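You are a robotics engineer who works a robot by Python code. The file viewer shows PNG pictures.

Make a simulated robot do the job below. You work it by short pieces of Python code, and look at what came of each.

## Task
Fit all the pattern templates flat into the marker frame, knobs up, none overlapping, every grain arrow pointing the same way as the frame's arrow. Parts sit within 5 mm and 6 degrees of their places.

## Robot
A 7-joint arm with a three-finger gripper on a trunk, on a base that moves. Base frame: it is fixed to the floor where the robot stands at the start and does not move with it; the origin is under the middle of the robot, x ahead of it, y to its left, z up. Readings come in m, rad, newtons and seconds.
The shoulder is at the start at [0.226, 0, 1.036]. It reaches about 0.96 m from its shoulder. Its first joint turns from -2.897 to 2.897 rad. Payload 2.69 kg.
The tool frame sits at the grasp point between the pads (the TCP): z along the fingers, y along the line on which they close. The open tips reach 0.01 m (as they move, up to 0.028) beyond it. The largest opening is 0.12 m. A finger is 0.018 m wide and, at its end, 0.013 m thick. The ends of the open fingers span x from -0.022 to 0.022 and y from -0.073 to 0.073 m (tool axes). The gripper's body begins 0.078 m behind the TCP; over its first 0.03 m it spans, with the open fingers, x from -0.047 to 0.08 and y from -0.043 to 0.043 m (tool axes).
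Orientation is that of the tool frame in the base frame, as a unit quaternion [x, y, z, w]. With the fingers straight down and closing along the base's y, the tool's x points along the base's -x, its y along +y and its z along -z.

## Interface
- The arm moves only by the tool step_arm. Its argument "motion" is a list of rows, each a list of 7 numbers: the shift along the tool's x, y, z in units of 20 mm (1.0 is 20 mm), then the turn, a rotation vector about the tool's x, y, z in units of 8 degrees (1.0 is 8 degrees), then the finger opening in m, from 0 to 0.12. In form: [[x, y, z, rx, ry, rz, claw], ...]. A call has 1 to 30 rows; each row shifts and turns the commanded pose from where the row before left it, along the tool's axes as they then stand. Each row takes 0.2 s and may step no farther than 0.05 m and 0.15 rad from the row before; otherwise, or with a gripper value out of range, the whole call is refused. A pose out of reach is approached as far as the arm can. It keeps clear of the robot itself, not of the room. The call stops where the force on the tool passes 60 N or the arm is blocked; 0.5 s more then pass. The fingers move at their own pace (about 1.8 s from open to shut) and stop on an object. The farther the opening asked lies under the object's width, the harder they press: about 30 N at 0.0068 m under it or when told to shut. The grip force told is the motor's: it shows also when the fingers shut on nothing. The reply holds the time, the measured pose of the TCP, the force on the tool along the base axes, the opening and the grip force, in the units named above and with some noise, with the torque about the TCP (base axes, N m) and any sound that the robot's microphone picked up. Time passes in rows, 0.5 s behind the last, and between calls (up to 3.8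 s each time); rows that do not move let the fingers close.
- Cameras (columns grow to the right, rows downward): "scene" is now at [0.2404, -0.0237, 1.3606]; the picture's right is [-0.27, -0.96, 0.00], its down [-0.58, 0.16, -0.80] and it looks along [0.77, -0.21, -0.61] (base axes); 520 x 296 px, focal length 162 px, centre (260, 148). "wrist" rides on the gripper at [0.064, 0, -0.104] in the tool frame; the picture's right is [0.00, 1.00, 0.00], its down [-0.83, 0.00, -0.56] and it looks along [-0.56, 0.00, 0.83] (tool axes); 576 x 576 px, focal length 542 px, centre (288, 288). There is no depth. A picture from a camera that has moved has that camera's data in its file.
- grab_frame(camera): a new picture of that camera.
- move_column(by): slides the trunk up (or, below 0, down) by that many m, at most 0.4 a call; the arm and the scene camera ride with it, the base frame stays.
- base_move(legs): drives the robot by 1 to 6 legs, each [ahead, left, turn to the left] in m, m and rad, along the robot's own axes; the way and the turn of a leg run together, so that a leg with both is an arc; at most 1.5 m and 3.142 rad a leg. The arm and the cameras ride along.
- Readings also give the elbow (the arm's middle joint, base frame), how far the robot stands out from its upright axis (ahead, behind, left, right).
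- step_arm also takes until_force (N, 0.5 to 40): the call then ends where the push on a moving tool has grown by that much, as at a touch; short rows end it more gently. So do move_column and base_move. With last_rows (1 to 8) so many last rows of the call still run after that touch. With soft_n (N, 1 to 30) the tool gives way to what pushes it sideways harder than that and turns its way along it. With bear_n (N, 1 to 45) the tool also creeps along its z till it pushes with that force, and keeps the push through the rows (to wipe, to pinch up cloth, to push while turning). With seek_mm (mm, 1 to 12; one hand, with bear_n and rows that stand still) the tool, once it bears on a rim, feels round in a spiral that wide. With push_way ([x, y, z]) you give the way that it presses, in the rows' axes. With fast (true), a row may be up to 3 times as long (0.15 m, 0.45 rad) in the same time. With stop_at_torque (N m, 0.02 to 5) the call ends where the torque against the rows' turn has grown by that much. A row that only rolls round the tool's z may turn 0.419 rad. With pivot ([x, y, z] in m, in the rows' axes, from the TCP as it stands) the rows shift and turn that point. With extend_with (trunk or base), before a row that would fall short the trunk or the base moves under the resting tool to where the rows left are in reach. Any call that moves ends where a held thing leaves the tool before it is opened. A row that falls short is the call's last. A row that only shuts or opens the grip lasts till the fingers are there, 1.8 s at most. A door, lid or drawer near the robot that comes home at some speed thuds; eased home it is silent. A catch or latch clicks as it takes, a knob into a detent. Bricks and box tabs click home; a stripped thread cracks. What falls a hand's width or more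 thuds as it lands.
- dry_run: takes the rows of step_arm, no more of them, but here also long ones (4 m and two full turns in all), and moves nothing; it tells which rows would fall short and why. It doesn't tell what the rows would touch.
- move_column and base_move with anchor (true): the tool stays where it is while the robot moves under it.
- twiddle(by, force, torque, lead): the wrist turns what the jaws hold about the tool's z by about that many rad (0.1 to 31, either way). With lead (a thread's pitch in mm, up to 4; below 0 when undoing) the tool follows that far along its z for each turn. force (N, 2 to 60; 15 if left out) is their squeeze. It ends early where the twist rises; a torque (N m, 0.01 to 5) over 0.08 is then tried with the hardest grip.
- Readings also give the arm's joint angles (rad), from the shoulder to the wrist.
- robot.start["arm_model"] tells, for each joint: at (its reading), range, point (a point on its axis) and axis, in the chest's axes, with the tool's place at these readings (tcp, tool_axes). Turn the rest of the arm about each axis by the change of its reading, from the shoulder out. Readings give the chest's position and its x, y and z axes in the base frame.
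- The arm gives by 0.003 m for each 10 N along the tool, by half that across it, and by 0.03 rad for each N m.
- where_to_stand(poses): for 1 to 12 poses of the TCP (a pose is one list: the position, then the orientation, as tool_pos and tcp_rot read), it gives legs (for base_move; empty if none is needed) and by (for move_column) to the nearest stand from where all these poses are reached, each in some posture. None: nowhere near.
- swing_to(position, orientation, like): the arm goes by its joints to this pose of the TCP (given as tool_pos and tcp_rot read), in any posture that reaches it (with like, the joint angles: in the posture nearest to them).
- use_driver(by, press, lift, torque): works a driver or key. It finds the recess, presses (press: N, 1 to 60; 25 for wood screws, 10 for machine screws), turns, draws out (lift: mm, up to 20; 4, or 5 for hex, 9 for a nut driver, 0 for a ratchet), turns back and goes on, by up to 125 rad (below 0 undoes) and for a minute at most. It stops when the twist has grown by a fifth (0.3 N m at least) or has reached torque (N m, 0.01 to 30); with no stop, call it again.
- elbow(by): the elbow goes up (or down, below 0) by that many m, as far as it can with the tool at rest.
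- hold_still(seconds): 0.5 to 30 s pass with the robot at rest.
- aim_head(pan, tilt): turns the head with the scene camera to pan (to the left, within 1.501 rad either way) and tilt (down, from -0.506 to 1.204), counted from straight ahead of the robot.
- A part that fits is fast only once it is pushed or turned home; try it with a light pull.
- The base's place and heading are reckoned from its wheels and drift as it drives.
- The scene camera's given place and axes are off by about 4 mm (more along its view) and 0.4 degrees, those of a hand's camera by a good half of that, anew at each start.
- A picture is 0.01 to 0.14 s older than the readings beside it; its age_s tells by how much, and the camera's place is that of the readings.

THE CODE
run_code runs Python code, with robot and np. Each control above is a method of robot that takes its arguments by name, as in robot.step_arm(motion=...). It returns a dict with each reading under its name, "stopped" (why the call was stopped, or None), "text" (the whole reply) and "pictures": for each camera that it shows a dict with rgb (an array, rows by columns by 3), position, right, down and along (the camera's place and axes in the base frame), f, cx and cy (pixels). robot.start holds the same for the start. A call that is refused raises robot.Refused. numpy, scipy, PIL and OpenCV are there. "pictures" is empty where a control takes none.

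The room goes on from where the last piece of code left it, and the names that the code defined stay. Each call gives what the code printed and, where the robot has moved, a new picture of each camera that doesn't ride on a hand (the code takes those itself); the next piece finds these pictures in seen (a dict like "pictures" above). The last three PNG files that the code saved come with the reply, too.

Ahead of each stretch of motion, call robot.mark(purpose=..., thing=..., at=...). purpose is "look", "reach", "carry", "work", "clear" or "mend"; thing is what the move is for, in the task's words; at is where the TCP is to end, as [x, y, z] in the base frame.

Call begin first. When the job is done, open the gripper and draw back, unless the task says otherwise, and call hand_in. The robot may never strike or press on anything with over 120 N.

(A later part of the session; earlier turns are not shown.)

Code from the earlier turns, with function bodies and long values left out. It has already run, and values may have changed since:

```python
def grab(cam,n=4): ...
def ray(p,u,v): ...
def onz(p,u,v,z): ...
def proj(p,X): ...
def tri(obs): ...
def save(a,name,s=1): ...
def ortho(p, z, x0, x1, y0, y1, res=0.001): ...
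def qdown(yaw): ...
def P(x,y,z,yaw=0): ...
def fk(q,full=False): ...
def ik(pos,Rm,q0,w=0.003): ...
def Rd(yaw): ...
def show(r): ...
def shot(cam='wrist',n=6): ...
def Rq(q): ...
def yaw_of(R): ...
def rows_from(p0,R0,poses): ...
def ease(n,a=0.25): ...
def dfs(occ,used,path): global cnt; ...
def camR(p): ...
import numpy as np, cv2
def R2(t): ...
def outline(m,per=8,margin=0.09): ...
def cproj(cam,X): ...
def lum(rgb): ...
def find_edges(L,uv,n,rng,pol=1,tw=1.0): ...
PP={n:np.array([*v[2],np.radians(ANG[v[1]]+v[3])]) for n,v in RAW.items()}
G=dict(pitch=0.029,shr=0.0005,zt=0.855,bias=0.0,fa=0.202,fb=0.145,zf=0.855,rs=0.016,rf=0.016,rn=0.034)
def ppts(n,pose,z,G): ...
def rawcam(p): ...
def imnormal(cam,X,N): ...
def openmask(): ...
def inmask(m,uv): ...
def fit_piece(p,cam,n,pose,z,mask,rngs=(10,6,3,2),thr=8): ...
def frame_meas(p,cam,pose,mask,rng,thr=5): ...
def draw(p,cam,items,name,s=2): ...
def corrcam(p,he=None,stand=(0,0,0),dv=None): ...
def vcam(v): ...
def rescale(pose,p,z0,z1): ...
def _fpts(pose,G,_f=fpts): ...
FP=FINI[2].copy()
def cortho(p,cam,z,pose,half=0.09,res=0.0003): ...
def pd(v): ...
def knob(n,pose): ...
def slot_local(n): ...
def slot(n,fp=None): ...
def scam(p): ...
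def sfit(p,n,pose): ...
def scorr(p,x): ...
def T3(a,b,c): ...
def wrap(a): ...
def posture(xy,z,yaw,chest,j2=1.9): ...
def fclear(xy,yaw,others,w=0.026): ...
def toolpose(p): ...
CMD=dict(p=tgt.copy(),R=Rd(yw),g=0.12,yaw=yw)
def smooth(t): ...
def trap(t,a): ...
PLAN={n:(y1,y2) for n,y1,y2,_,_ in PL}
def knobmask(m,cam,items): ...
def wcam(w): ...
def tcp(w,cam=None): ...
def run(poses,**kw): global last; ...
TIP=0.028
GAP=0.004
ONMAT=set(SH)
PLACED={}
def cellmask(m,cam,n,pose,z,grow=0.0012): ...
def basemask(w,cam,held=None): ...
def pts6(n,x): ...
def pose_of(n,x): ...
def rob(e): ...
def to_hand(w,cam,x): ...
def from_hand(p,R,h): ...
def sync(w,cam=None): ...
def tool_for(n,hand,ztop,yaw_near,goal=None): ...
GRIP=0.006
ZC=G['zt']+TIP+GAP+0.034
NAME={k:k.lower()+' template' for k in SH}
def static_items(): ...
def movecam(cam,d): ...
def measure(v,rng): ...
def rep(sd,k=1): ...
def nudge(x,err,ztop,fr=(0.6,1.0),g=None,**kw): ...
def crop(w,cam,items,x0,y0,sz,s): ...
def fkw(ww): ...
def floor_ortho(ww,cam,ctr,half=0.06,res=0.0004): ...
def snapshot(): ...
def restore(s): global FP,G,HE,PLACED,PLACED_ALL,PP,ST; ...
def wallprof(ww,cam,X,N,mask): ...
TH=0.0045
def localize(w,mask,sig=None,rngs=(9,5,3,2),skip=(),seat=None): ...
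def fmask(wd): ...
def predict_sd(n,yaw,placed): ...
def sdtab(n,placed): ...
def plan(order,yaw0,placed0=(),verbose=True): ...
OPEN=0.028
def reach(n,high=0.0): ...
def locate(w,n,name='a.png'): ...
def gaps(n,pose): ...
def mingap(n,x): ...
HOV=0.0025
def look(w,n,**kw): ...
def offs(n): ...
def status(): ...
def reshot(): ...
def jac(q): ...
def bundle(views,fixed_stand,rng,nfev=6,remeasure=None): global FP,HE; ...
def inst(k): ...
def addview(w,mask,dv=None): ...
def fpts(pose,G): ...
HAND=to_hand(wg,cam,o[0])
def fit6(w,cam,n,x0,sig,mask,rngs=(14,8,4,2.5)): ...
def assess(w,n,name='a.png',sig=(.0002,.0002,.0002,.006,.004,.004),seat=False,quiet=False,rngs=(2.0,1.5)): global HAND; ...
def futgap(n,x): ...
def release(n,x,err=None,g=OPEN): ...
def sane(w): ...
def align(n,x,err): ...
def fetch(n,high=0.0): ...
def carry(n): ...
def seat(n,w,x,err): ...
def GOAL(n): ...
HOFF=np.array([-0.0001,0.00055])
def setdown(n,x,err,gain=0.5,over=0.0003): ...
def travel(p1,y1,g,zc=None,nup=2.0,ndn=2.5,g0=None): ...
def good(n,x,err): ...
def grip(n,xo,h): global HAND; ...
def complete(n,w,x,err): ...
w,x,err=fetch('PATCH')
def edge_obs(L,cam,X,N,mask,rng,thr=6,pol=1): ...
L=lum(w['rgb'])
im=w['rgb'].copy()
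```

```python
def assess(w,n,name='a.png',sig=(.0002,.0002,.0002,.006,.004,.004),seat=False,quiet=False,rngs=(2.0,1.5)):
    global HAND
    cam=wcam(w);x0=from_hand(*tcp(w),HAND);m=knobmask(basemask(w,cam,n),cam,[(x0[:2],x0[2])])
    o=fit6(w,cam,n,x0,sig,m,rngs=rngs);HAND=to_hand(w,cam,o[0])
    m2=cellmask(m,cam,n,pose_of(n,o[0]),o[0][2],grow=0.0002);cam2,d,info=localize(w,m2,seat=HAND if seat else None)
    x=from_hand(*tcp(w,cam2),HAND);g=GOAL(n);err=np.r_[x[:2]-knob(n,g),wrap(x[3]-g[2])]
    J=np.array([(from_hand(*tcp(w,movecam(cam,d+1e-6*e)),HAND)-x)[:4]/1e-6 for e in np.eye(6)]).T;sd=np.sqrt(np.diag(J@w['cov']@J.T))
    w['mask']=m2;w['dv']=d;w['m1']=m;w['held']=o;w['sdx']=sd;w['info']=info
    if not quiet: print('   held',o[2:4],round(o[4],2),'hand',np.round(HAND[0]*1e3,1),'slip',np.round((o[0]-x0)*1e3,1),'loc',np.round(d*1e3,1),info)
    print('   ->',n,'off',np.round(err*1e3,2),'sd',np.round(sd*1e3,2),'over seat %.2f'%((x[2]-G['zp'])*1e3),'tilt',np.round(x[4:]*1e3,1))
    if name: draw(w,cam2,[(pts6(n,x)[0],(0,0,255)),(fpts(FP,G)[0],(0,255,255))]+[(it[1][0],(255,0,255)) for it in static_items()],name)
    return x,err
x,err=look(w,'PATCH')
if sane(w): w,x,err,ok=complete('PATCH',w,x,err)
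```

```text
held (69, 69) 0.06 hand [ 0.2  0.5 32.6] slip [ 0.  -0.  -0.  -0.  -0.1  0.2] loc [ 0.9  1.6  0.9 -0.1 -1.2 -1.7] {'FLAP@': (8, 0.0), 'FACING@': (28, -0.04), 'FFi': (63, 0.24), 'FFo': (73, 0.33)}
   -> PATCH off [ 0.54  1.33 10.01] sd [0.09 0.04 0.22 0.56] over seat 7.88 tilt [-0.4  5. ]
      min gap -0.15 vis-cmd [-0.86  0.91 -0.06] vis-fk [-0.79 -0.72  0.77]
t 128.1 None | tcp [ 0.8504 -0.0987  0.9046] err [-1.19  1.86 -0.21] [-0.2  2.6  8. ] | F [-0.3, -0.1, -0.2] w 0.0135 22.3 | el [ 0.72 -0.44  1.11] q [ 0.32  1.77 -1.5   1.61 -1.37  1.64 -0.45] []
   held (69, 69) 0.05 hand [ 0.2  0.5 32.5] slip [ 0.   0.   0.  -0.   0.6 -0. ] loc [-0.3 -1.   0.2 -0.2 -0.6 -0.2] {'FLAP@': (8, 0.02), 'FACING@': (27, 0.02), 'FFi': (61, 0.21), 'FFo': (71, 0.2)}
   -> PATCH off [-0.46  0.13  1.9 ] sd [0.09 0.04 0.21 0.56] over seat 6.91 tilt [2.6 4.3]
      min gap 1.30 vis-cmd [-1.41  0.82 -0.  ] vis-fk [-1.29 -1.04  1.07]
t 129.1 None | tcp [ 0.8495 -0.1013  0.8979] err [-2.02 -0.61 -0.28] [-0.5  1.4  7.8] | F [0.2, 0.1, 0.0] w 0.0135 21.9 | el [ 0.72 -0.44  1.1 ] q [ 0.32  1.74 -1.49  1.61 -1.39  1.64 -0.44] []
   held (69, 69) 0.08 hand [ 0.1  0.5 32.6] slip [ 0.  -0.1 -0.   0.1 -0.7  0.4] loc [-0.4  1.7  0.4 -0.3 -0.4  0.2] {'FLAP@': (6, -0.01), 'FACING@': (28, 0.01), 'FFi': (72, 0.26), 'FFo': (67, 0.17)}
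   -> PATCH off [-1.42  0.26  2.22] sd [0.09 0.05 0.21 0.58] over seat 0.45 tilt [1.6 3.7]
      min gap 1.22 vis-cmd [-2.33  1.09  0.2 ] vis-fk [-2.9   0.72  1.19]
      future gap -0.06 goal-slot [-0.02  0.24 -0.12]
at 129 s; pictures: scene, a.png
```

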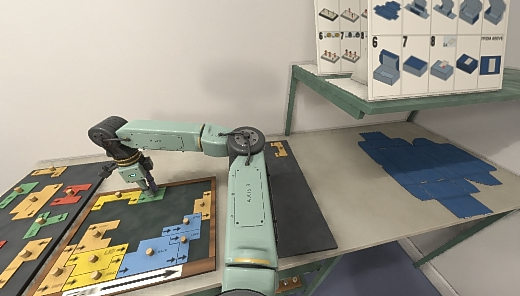

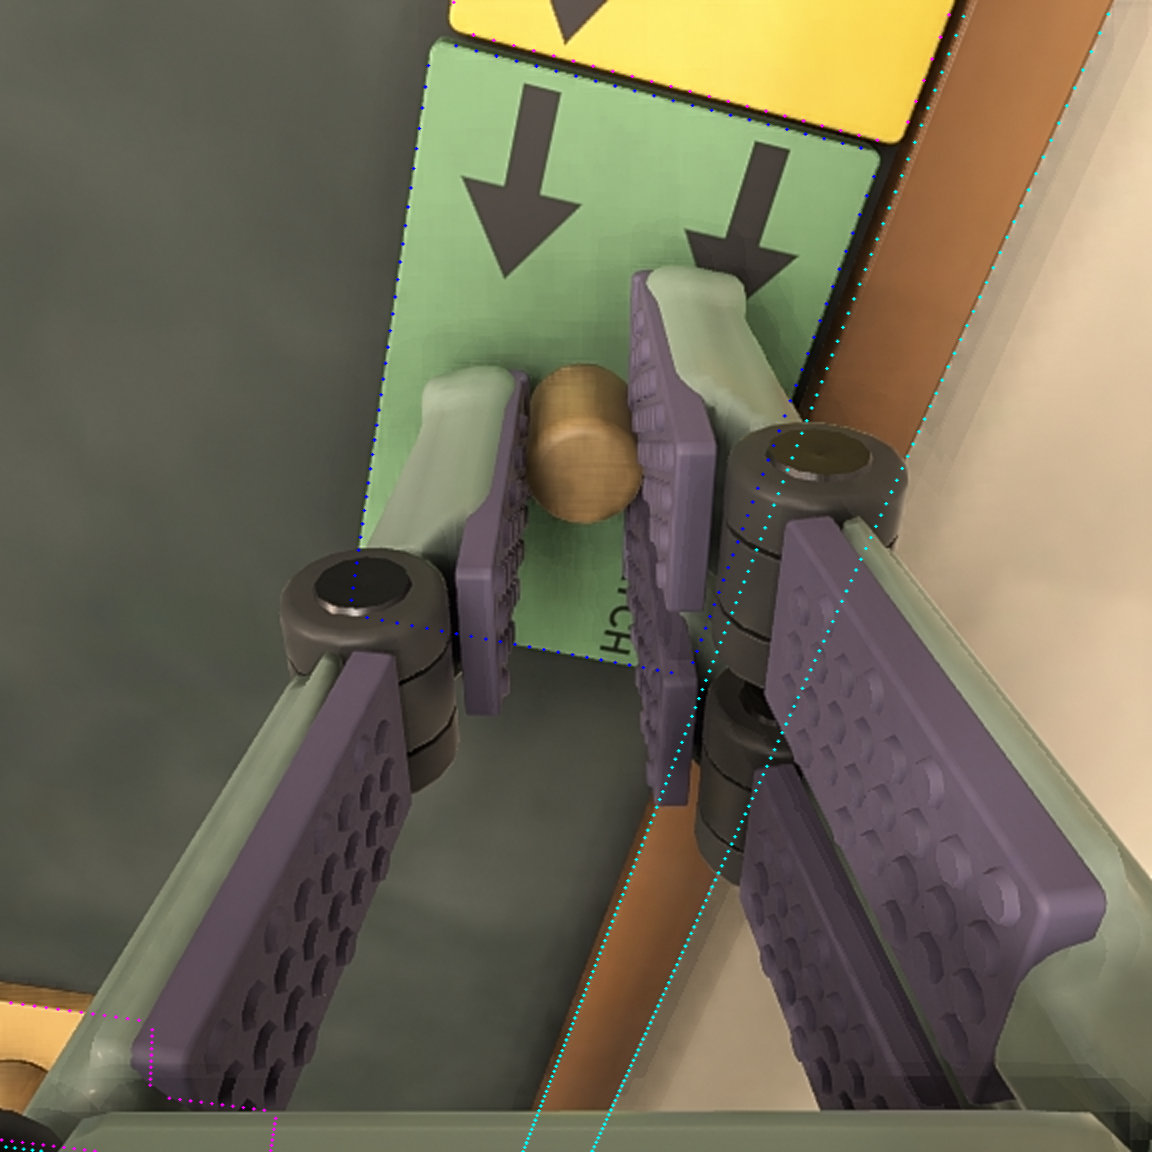

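```python
w=nudge(x,np.array([-0.0011,0.0001,0]),x[2],fr=(1.0,1.0));x,err=look(w,'PATCH',name=None);print(futgap('PATCH',x))
if good('PATCH',x,err): w=release('PATCH',x)
```

```text
t 129.7 None | tcp [ 0.851  -0.0997  0.8985] err [-1.56  1.08  0.28] [-1.4  2.1  6.7] | F [-0.2, -0.6, -0.3] w 0.0135 21.9 | el [ 0.72 -0.44  1.1 ] q [ 0.32  1.74 -1.5   1.61 -1.39  1.64 -0.44] []
   held (69, 69) 0.06 hand [ 0.1  0.5 32.6] slip [-0.  -0.  -0.   0.1 -0.5  0.3] loc [-0.5 -0.4 -0.2  0.  -0.7  1.2] {'FLAP@': (6, 0.03), 'FACING@': (28, 0.01), 'FFi': (73, 0.25), 'FFo': (68, 0.19)}
   -> PATCH off [ 0.13 -0.27  2.12] sd [0.09 0.05 0.21 0.56] over seat 0.36 tilt [0.5 4.3]
      min gap 0.96 vis-cmd [-1.88  0.69  0.13] vis-fk [-2.55  0.04  1.65]
0.0014236620252110405
t 130.5 None | tcp [ 0.851  -0.0997  0.8985] err [-1.56  1.08  0.28] [-1.5  2.1  6.7] | F [0.4, 0.4, -0.5] w 0.0278 0.0 | el [ 0.72 -0.44  1.1 ] q [ 0.32  1.74 -1.5   1.61 -1.39  1.64 -0.44] ['mean force: [-0.04, -0.13, -0.08]']
   released: change [ 0.08 -0.14  1.07] dv [-0.3 -0.5 -0.4 -0.5 -0.1  1.1] {'FACING@': '28/28', 'PATCH@': '61/61', 'F': '151/154'}
   placed: FLAP(0.1 -0.7 -3) STAY(-0.1 -0.2 2) BLUET(0.2 -0.7 3) BIGBLUE(0.1 -0.8 -3) WING(0.1 -0.1 2) LID(0.1 -0.2 2) CUFF(0.0 0.8 -2) TANU(-0.4 -0.7 1) FACING(0.3 0.2 -2) PATCH(0.2 -0.1 3)
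at 131 s; pictures: scene, r.png
```

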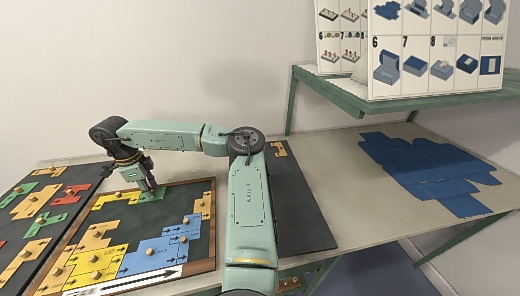

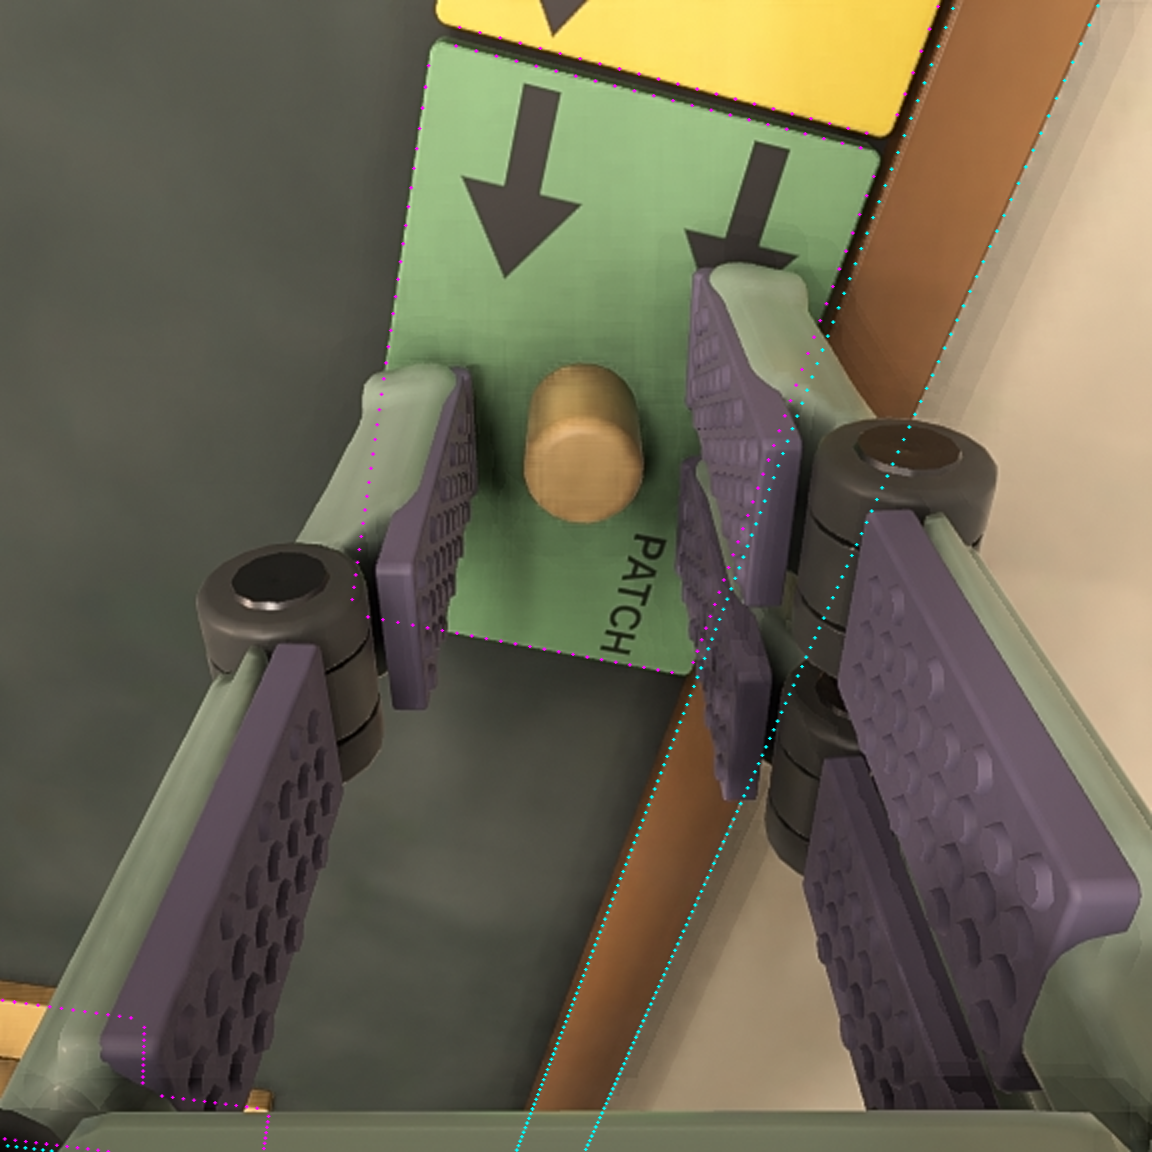

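```python
n='COLLAR';a=knob(n,PP[n]);dirv=a-CMD['p'][:2];y=np.arctan2(dirv[1],dirv[0]);print(np.degrees(y),np.degrees(CMD['yaw']))
PLAN[n]=(y,y+wrap(FP[2]-PP[n][2]))
zg=G['zt']+TIP+GAP+0.0005;p1=np.r_[a-Rd(y)[:2,:2]@HOFF,zg]
ps=travel(np.r_[p1[:2],ZC],y,OPEN,zc=ZC,nup=2.0)
# a longer, slower glide at the end
ps=[q for q in ps if np.linalg.norm(q[0][:2]-p1[:2])>0.10];u=dirv/np.linalg.norm(dirv);d0=np.linalg.norm(ps[-1][0][:2]-p1[:2])
ds=np.array([0.095,0.062,0.036,0.018,0.006,0.0])*(d0-0.038)/0.095
ps+=[(np.r_[p1[:2]-u*d,zg+min(ZC-zg,0.5*d)],y,OPEN) for d in ds]
rows=rows_from(CMD['p'],CMD['R'],[(p,Rd(y_),g) for p,y_,g in ps]);print(np.round([np.linalg.norm(r_[:3])*20 for r_ in rows]),robot.dry_run(motion=rows)['text'])
robot.mark(purpose='reach',thing=NAME[n],at=p1.tolist())
w=run(ps);xo,h=locate(w,n,'g.png')
Sx=shot('scene');save(Sx['rgb'][50:200,200:400],'s.png',6)
```

```text
-76.99663996539039 -80.70750343810158
[12. 20. 20. 36. 44. 44. 44. 44. 44. 44. 44. 44. 44. 38. 29. 25. 17. 12.  6.] every row is in reach
t 134.8 None | tcp [ 0.9819 -0.6574  0.9033] err [ 1.62 -1.17  1.47] [-0.8 -1.   8.7] | F [-0.5, -0.7, 0.6] w 0.0278 0.0 | el [ 0.63 -0.61  1.09] q [ 0.89  1.7  -1.5   0.86 -1.52  1.71 -1.83] []
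   locate COLLAR (92, 92) 0.06 vs map [ 0.56 -1.7  -0.29  1.37] in hand [-0.33 -0.63 34.26]
at 135 s; pictures: scene, g.png, s.png
```

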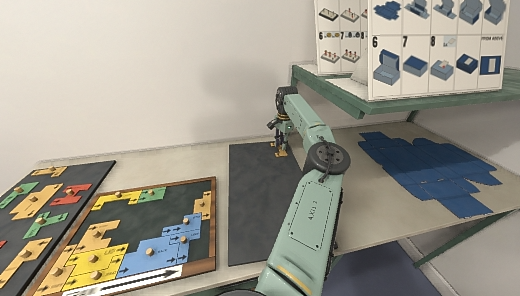

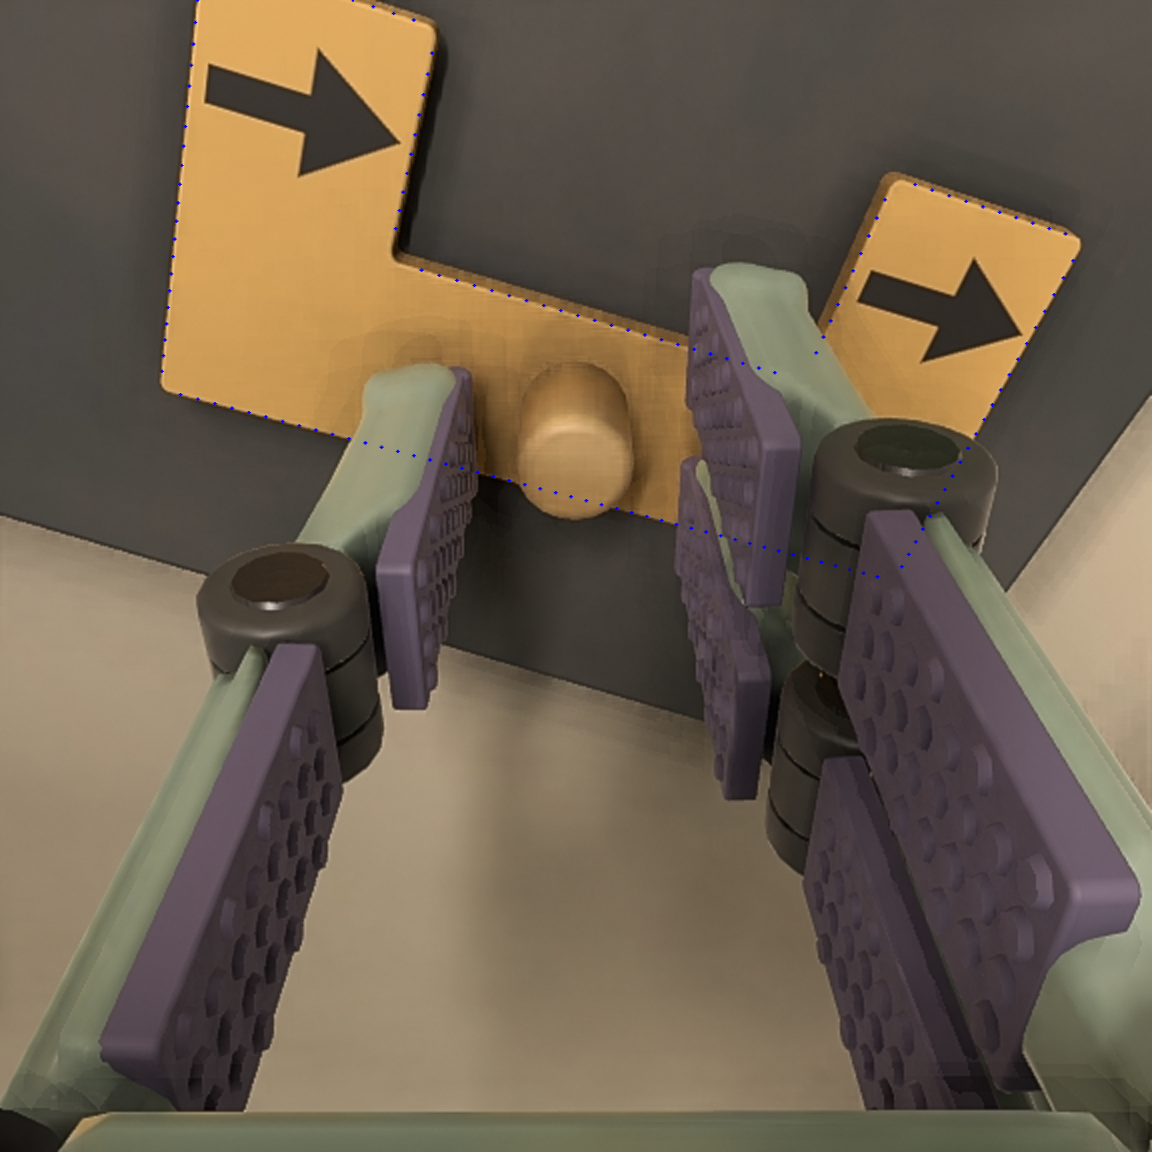

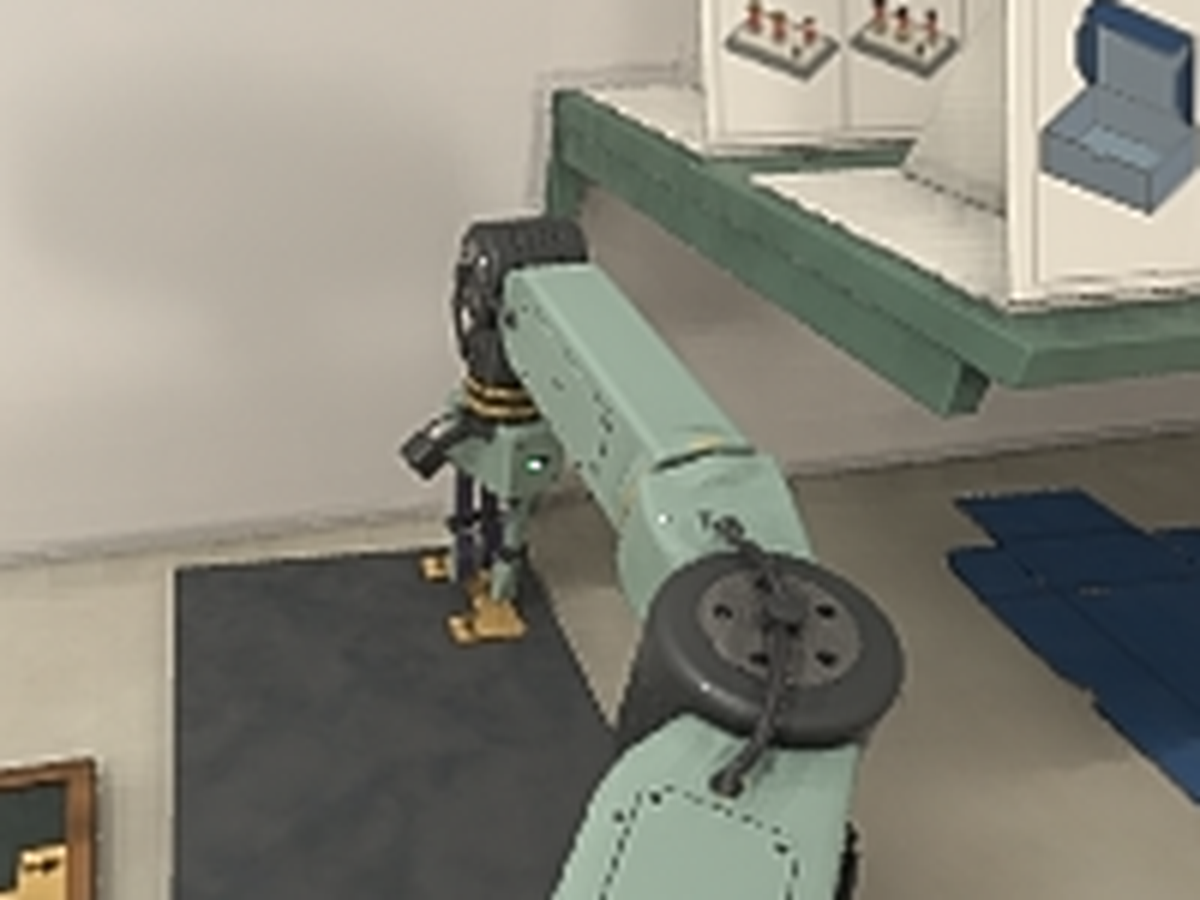

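```python
addview(w,w['mask']);w=grip(n,xo,h)
print(np.round(sdtab(n,list(PLACED))*1e5))
p1,y1=tool_for(n,HAND,G['zf']+TH+HOV,PLAN[n][1],GOAL(n));p1=p1-np.array([-0.0014,-0.0002,0.0]);p0=CMD['p'].copy()
ps=travel(p1,y1,GRIP,zc=ZC,nup=1.5,ndn=3)
ps=[(np.r_[p[:2],min(p[2],p0[2]+0.007+0.35*np.linalg.norm(p[:2]-p0[:2]))],y_,g) for p,y_,g in ps];ps.append(ps[-1])
robot.mark(purpose='carry',thing=NAME[n],at=[float(p1[0]),float(p1[1]),float(p1[2]-HOV-0.005)])
ONMAT.discard(n);w=run(ps);x,err=look(w,n)
```

```text
t 135.6 None | tcp [ 0.9815 -0.6558  0.9024] err [1.92 0.81 2.14] [-2.4 -0.3  9. ] | F [0.7, -0.1, 0.7] w 0.0142 21.9 | el [ 0.63 -0.61  1.08] q [ 0.89  1.7  -1.5   0.86 -1.52  1.71 -1.83] []
   gripped (97, 97) 0.04 hand [-0.65  0.46 33.17] turned -12.1 tilt [-0.8  1.5]
[16. 17. 13. 11. 10. 19. 18.  9. 12. 10. 15. 18. 13. 14. 14. 12.  9.  8. 17. 28.  8. 16. 14. 27.]
t 140.0 None | tcp [ 0.7547 -0.0795  0.9059] err [-1.32 -0.06 -0.58] [ 1.3 -0.9 10.6] | F [0.2, -0.2, -1.4] w 0.0142 21.6 | el [ 0.71 -0.44  1.14] q [ 0.34  1.86 -1.51  1.88 -1.28  1.54  1.28] []
   held (94, 94) 0.09 hand [-0.7  0.5 33.2] slip [-0.  -0.1 -0.  -1.6 -1.3 -1. ] loc [ 0.1 -0.1  0.8 -1.8  0.6  1. ] {'STAY@': (6, -0.02), 'BIGBLUE@': (88, -0.0), 'WING@': (40, 0.06), 'LID@': (32, 0.12), 'TANU@': (46, -0.04), 'FNi': (66, -0.28)}
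   -> COLLAR off [ 0.1  -0.3  10.07] sd [0.08 0.08 0.15 0.64] over seat 8.26 tilt [ 0.1 -2.8]
      min gap 1.07 vis-cmd [-1.27 -0.41  0.27] vis-fk [-2.23  0.02  0.94]
at 140 s; pictures: scene, a.png
```

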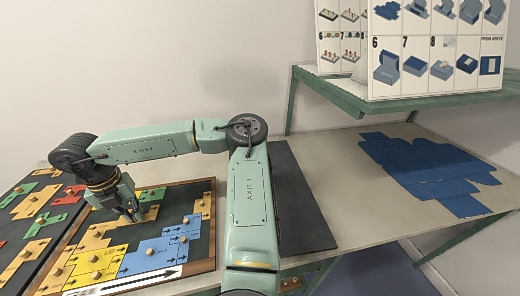

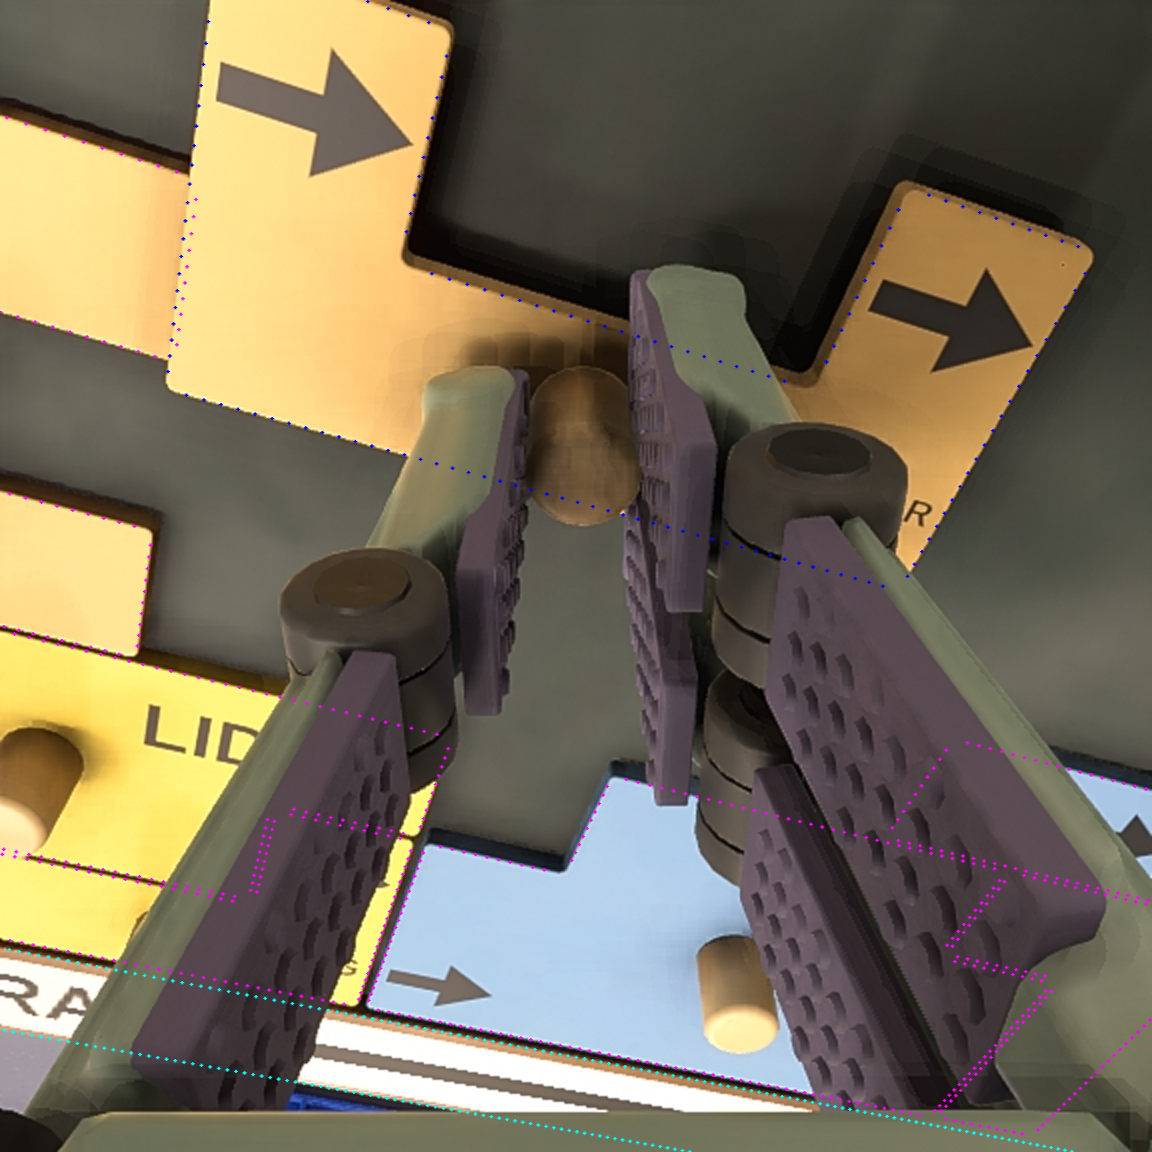

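```python
CMD['yaw']+=0.008;CMD['R']=Rd(CMD['yaw'])
def setdown(n,x,err,gain=0.5,over=0.0003):
    gy=0 if abs(err[2])<0.003 else max(0.5,1-0.003/abs(err[2]))
    e=err*[gain,gain,gy]+[0.0002,0,0]
    w=nudge(x,e,G['zp']+over,fr=(0.25,0.65,1.0,1.0),until_force=8);return (w,)+look(w,n)
w,x,err,ok=complete(n,w,x,err)
```

```text
t 141.0 None | tcp [ 0.7538 -0.0792  0.8988] err [-1.97  0.15  0.27] [-2.3 -0.3  1. ] | F [0.6, 0.6, -0.3] w 0.0142 21.6 | el [ 0.71 -0.44  1.14] q [ 0.34  1.86 -1.52  1.89 -1.29  1.52  1.3 ] []
   held (96, 96) 0.06 hand [-0.6  0.5 33.1] slip [ 0.1  0.   0.1 -0.1  0.6  1. ] loc [ 0.4 -0.7  0.2  0.8 -0.2  1.2] {'STAY@': (3, 0.1), 'BIGBLUE@': (77, -0.02), 'WING@': (39, 0.01), 'LID@': (35, 0.09), 'TANU@': (50, -0.01), 'FNi': (44, -0.26)}
   -> COLLAR off [-0.39 -0.27  1.37] sd [0.07 0.05 0.13 0.51] over seat 0.56 tilt [-0.4 -2. ]
      min gap 1.17 vis-cmd [-1.58 -0.52  0.47] vis-fk [-2.25 -0.69  0.97]
      future gap 1.04 goal-slot [ 0.02 -0.09  0.86]
t 141.8 None | tcp [ 0.7537 -0.0792  0.8989] err [-2.07  0.15  0.37] [-2.2 -0.3  1. ] | F [-0.5, -0.2, 0.0] w 0.0275 0.0 | el [ 0.71 -0.44  1.14] q [ 0.34  1.86 -1.52  1.89 -1.29  1.52  1.3 ] ['mean force: [-0.37, -0.09, -0.04]']
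   released: change [ 0.1   0.11 -2.31] dv [ 0.4 -0.7  0.2  1.1 -0.1  0.5] {'BIGBLUE@': '84/84', 'WING@': '38/38', 'LID@': '34/34', 'TANU@': '51/51', 'COLLAR@': '86/88', 'F': '43/43'}
   placed: FLAP(0.0 -0.7 -3) STAY(-0.1 -0.2 2) BLUET(0.1 -0.7 3) BIGBLUE(0.1 -0.8 -3) WING(0.1 0.0 2) LID(0.1 -0.2 2) CUFF(0.0 0.8 -2) TANU(-0.4 -0.7 2) FACING(0.3 0.2 -2) PATCH(0.2 -0.1 3) COLLAR(-0.3 -0.3 -0)
at 142 s; pictures: scene, a.png, r.png
```

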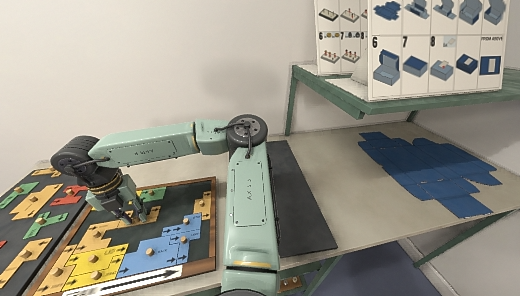

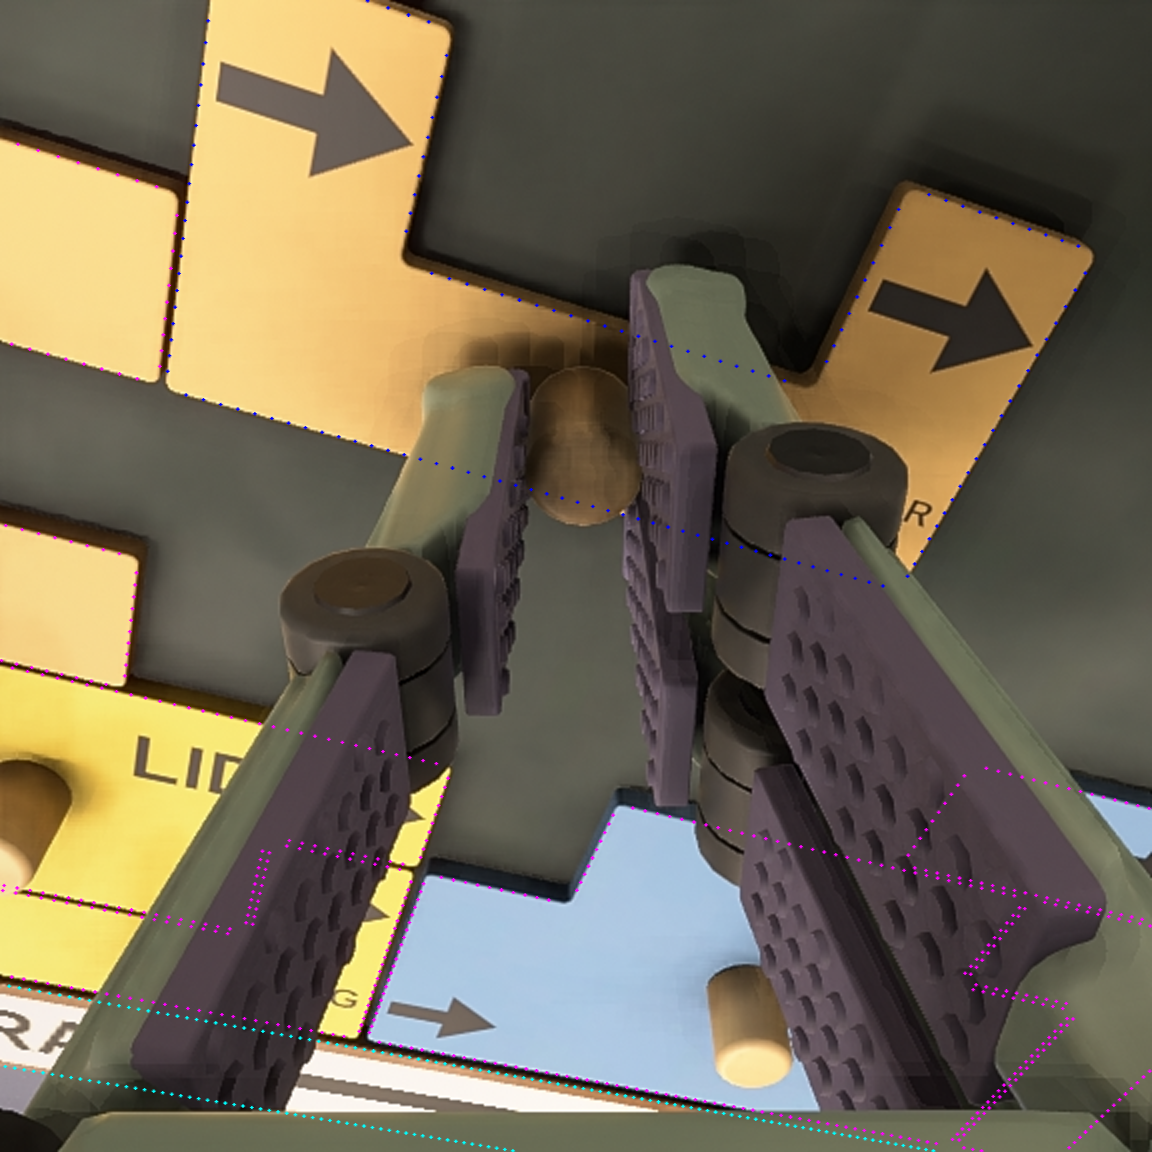

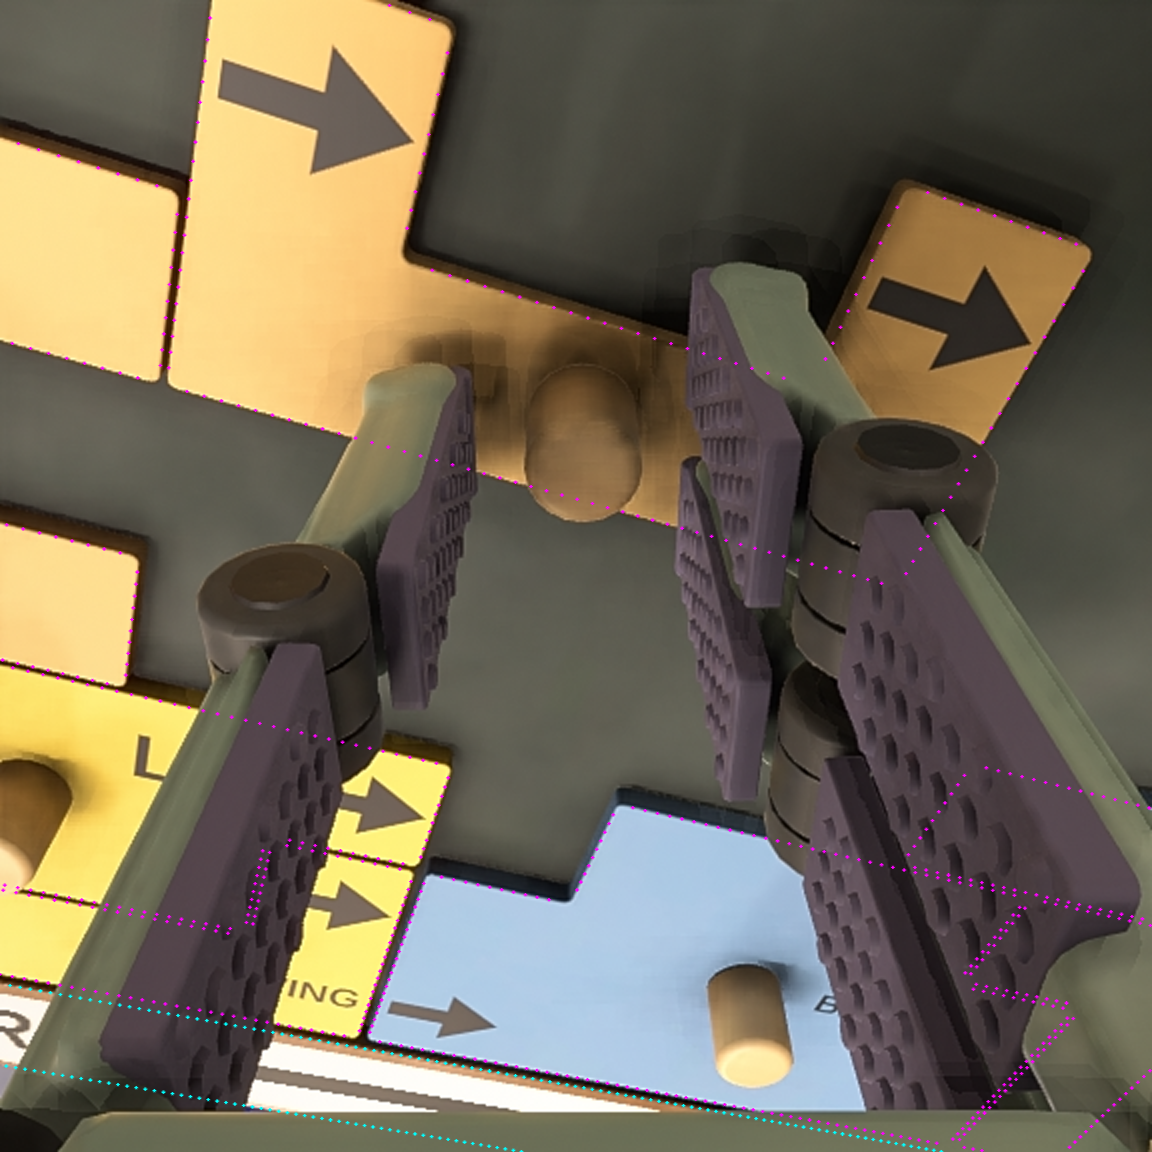

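```python
OFFS=np.array([-0.0014,-0.0004,0.0002])
print(np.degrees(PLAN['STRAP']))
w=reach('STRAP');xo,h=locate(w,'STRAP','g.png')
```

```text
[-160.       19.6914]
t 145.2 None | tcp [0.6037 0.2624 0.9029] err [-0.18  0.06  1.61] [-3.   0.7 -1.1] | F [0.4, -0.5, -0.7] w 0.0275 0.0 | el [ 0.62 -0.1   1.12] q [-0.72  1.81 -1.7   0.99 -1.3   1.6   1.35] []
   locate STRAP (76, 78) 0.08 vs map [ 0.28  0.95  1.06 -1.4 ] in hand [ 0.69 -0.21 32.56]
at 145 s; pictures: scene, g.png
```

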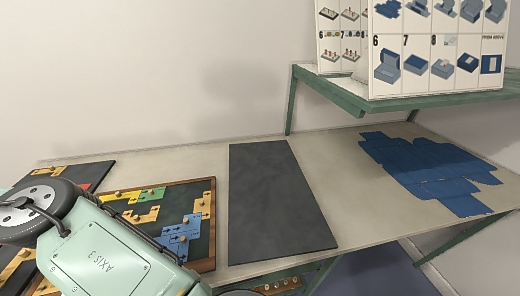

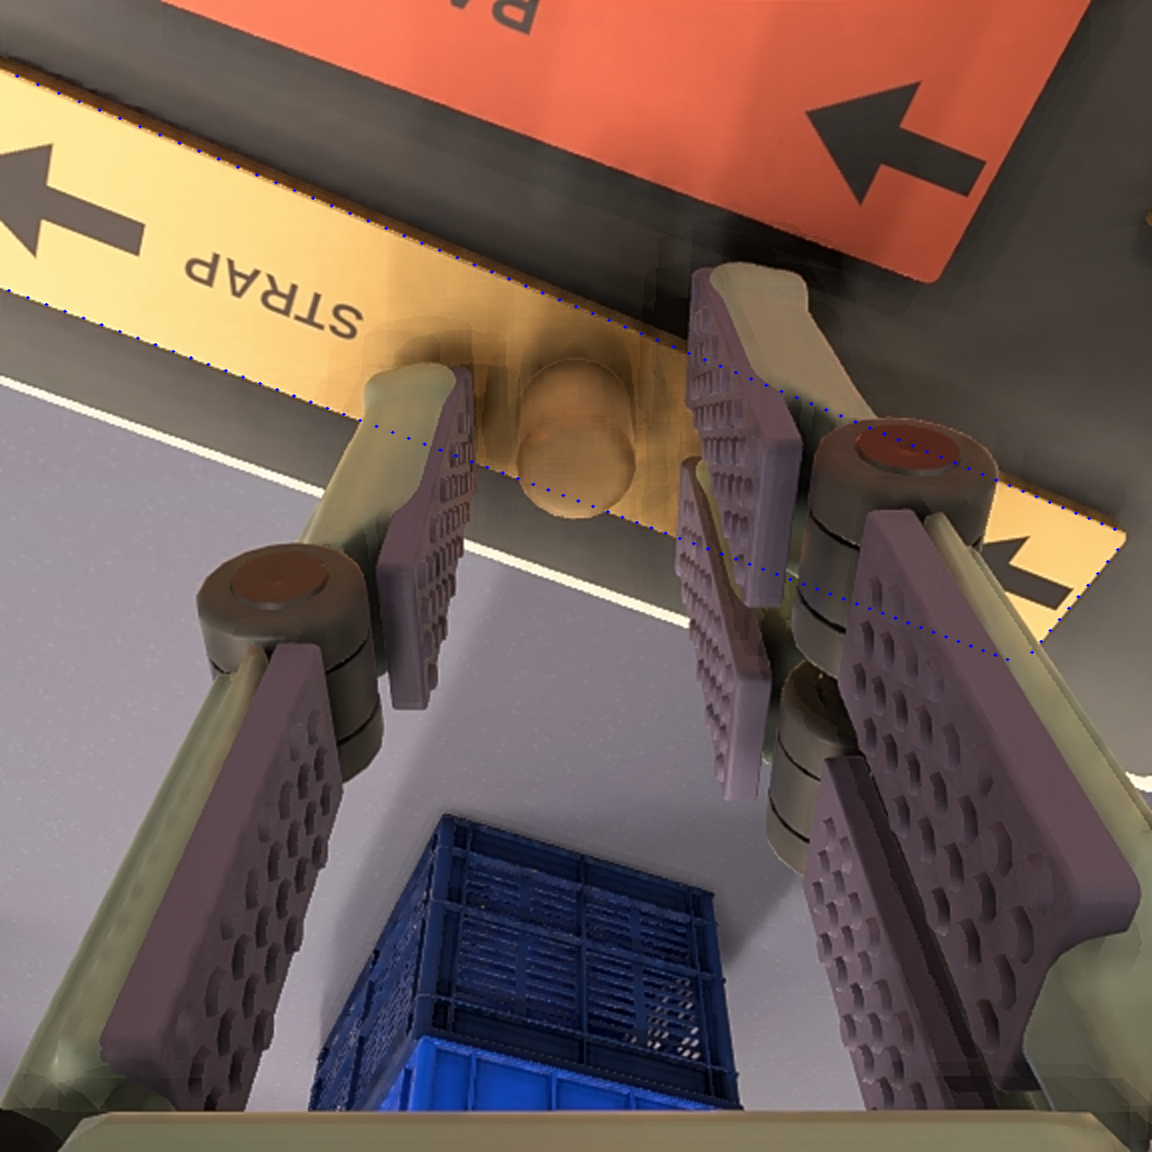

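```python
print([onz(w,u/2,v/2,0.0) for u,v in((445,815),(712,893))])
addview(w,w['mask']);w=grip('STRAP',xo,h);w=carry('STRAP');x,err=look(w,'STRAP')
```

```text
[array([-0.3823,  0.0804,  0.    ]), array([-0.4025, -0.3112,  0.    ])]
t 146.2 None | tcp [0.6037 0.2623 0.9029] err [-0.17 -0.01  1.6 ] [-2.8  0.6 -1.2] | F [-0.6, 0.3, -0.3] w 0.0146 22.6 | el [ 0.62 -0.1   1.12] q [-0.72  1.81 -1.7   0.99 -1.3   1.6   1.35] ['mean force: [-0.18, -0.21, 0.17]']
   gripped (88, 89) 0.05 hand [ 0.73  0.64 32.51] turned 15.9 tilt [1.6 2.2]
t 152.1 None | tcp [ 0.7266 -0.0802  0.9058] err [-1.77 -1.53  0.17] [-3.6  0.2 -3.6] | F [0.2, -0.3, 0.5] w 0.0135 21.4 | el [ 0.72 -0.44  1.1 ] q [ 0.32  1.72 -1.4   1.96 -1.37  1.68 -1.82] []
   held (6, 14) 0.93 hand [ 0.8  0.7 32.6] slip [-0.1 -0.  -0.  -3.3  0.1  0.3] loc [ 0.6  1.3 -0.3 -0.2 -1.4 -1.2] {'LID@': (29, -0.01), 'TANU@': (27, -0.02), 'FACING@': (87, -0.13), 'PATCH@': (75, -0.02), 'COLLAR@': (47, -0.17), 'FFi': (56, -0.5), 'FFo': (34, 0.02)}
   -> STRAP off [ 0.37 -0.03 -8.1 ] sd [0.02 0.04 0.07 0.38] over seat 7.65 tilt [-8.1 -2.5]
      min gap 0.30 vis-cmd [-0.97 -0.31 -0.08] vis-fk [-1.37 -1.41  0.77]
at 152 s; pictures: scene, a.png
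```

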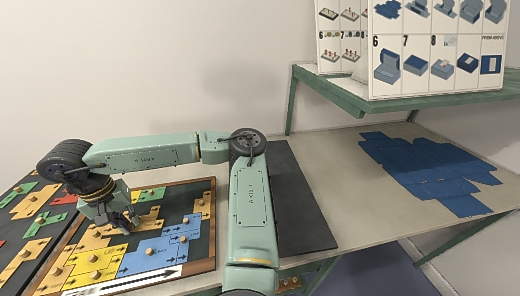

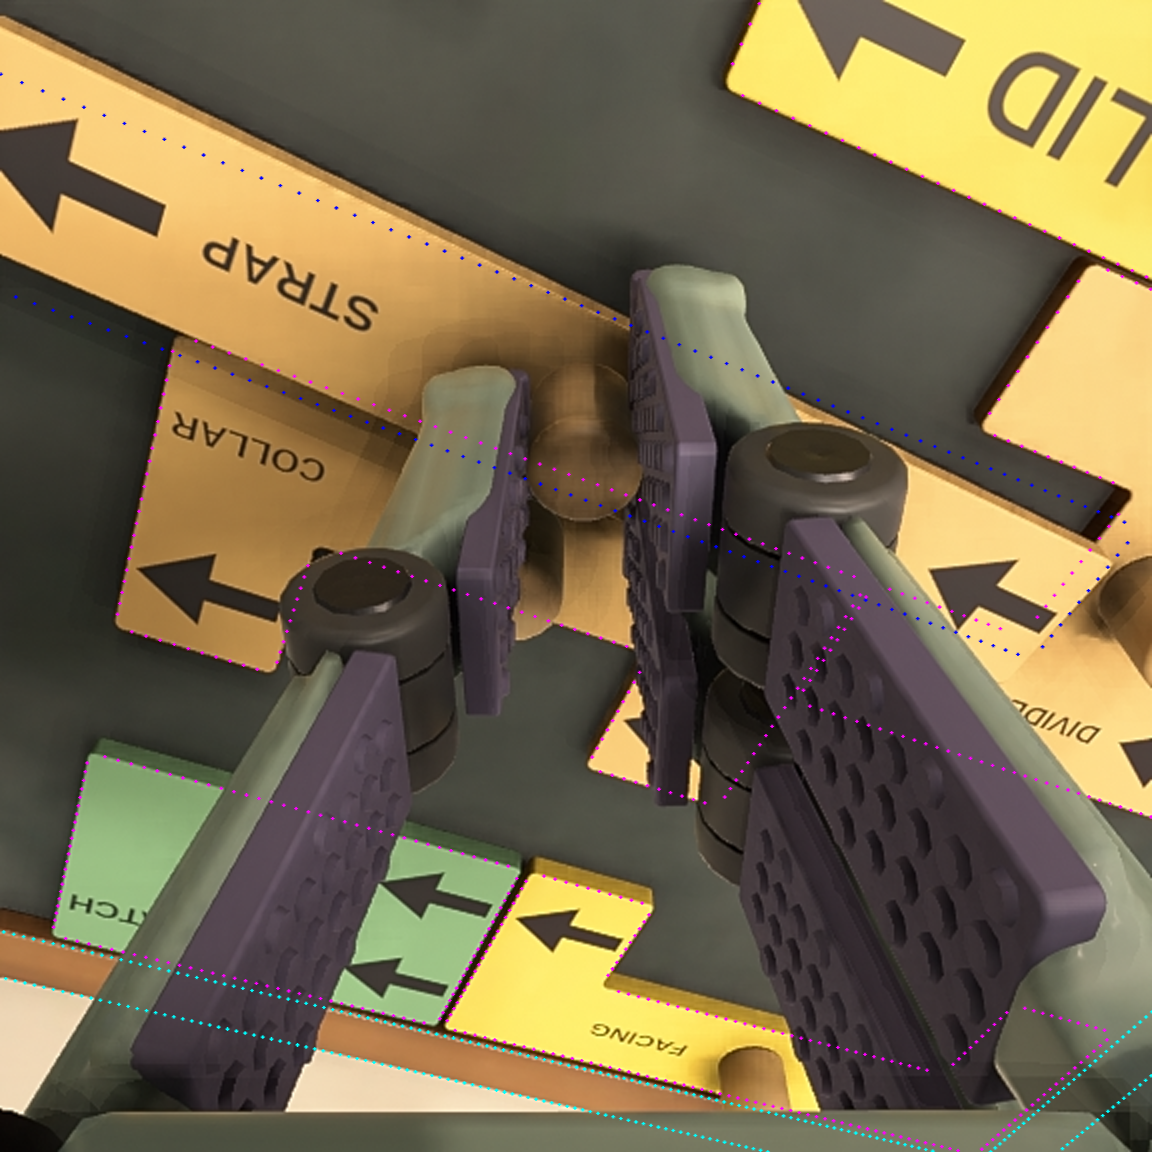

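```python
def refit(w,n,dth=np.arange(-0.15,0.151,0.02)):
    global HAND
    cam=wcam(w);p_,R_=tcp(w);x0=from_hand(p_,R_,(np.r_[HOFF,HAND[0][2]],HAND[1]));m=knobmask(basemask(w,cam,n),cam,[(x0[:2],x0[2])]);best=None
    for d in dth:
        o=fit6(w,cam,n,x0+[0,0,0,d,0,0],[.0007,.0007,.0003,.03,.004,.004],m,rngs=(6,3,2))
        if best is None or o[2]>best[2]: best=o
    HAND=to_hand(w,cam,best[0]);print('   refit',best[2:],np.round((best[0]-x0)*1e3,1))
refit(w,'STRAP');x,err=look(w,'STRAP')
```

```text
refit (61, 62, 0.07329368222506054) [ -1.7  -0.   -0.1 -70.4  -1.2   0.7]
   held (61, 61) 0.08 hand [ 1.5  1.1 32.7] slip [-0.   0.   0.  -0.  -0.1  0.7] loc [ 0.6  1.3 -0.4 -0.2 -1.5 -1.2] {'LID@': (29, -0.01), 'TANU@': (29, -0.01), 'FACING@': (87, -0.13), 'PATCH@': (75, -0.01), 'COLLAR@': (50, -0.16), 'FFi': (56, -0.5), 'FFo': (34, 0.01)}
   -> STRAP off [ -0.38   0.13 -78.56] sd [0.02 0.04 0.07 0.38] over seat 7.50 tilt [-9.4 -1.1]
      min gap -4.56 vis-cmd [-0.98 -0.31 -0.09] vis-fk [-1.38 -1.41  0.76]
at 152 s; pictures: a.png
```

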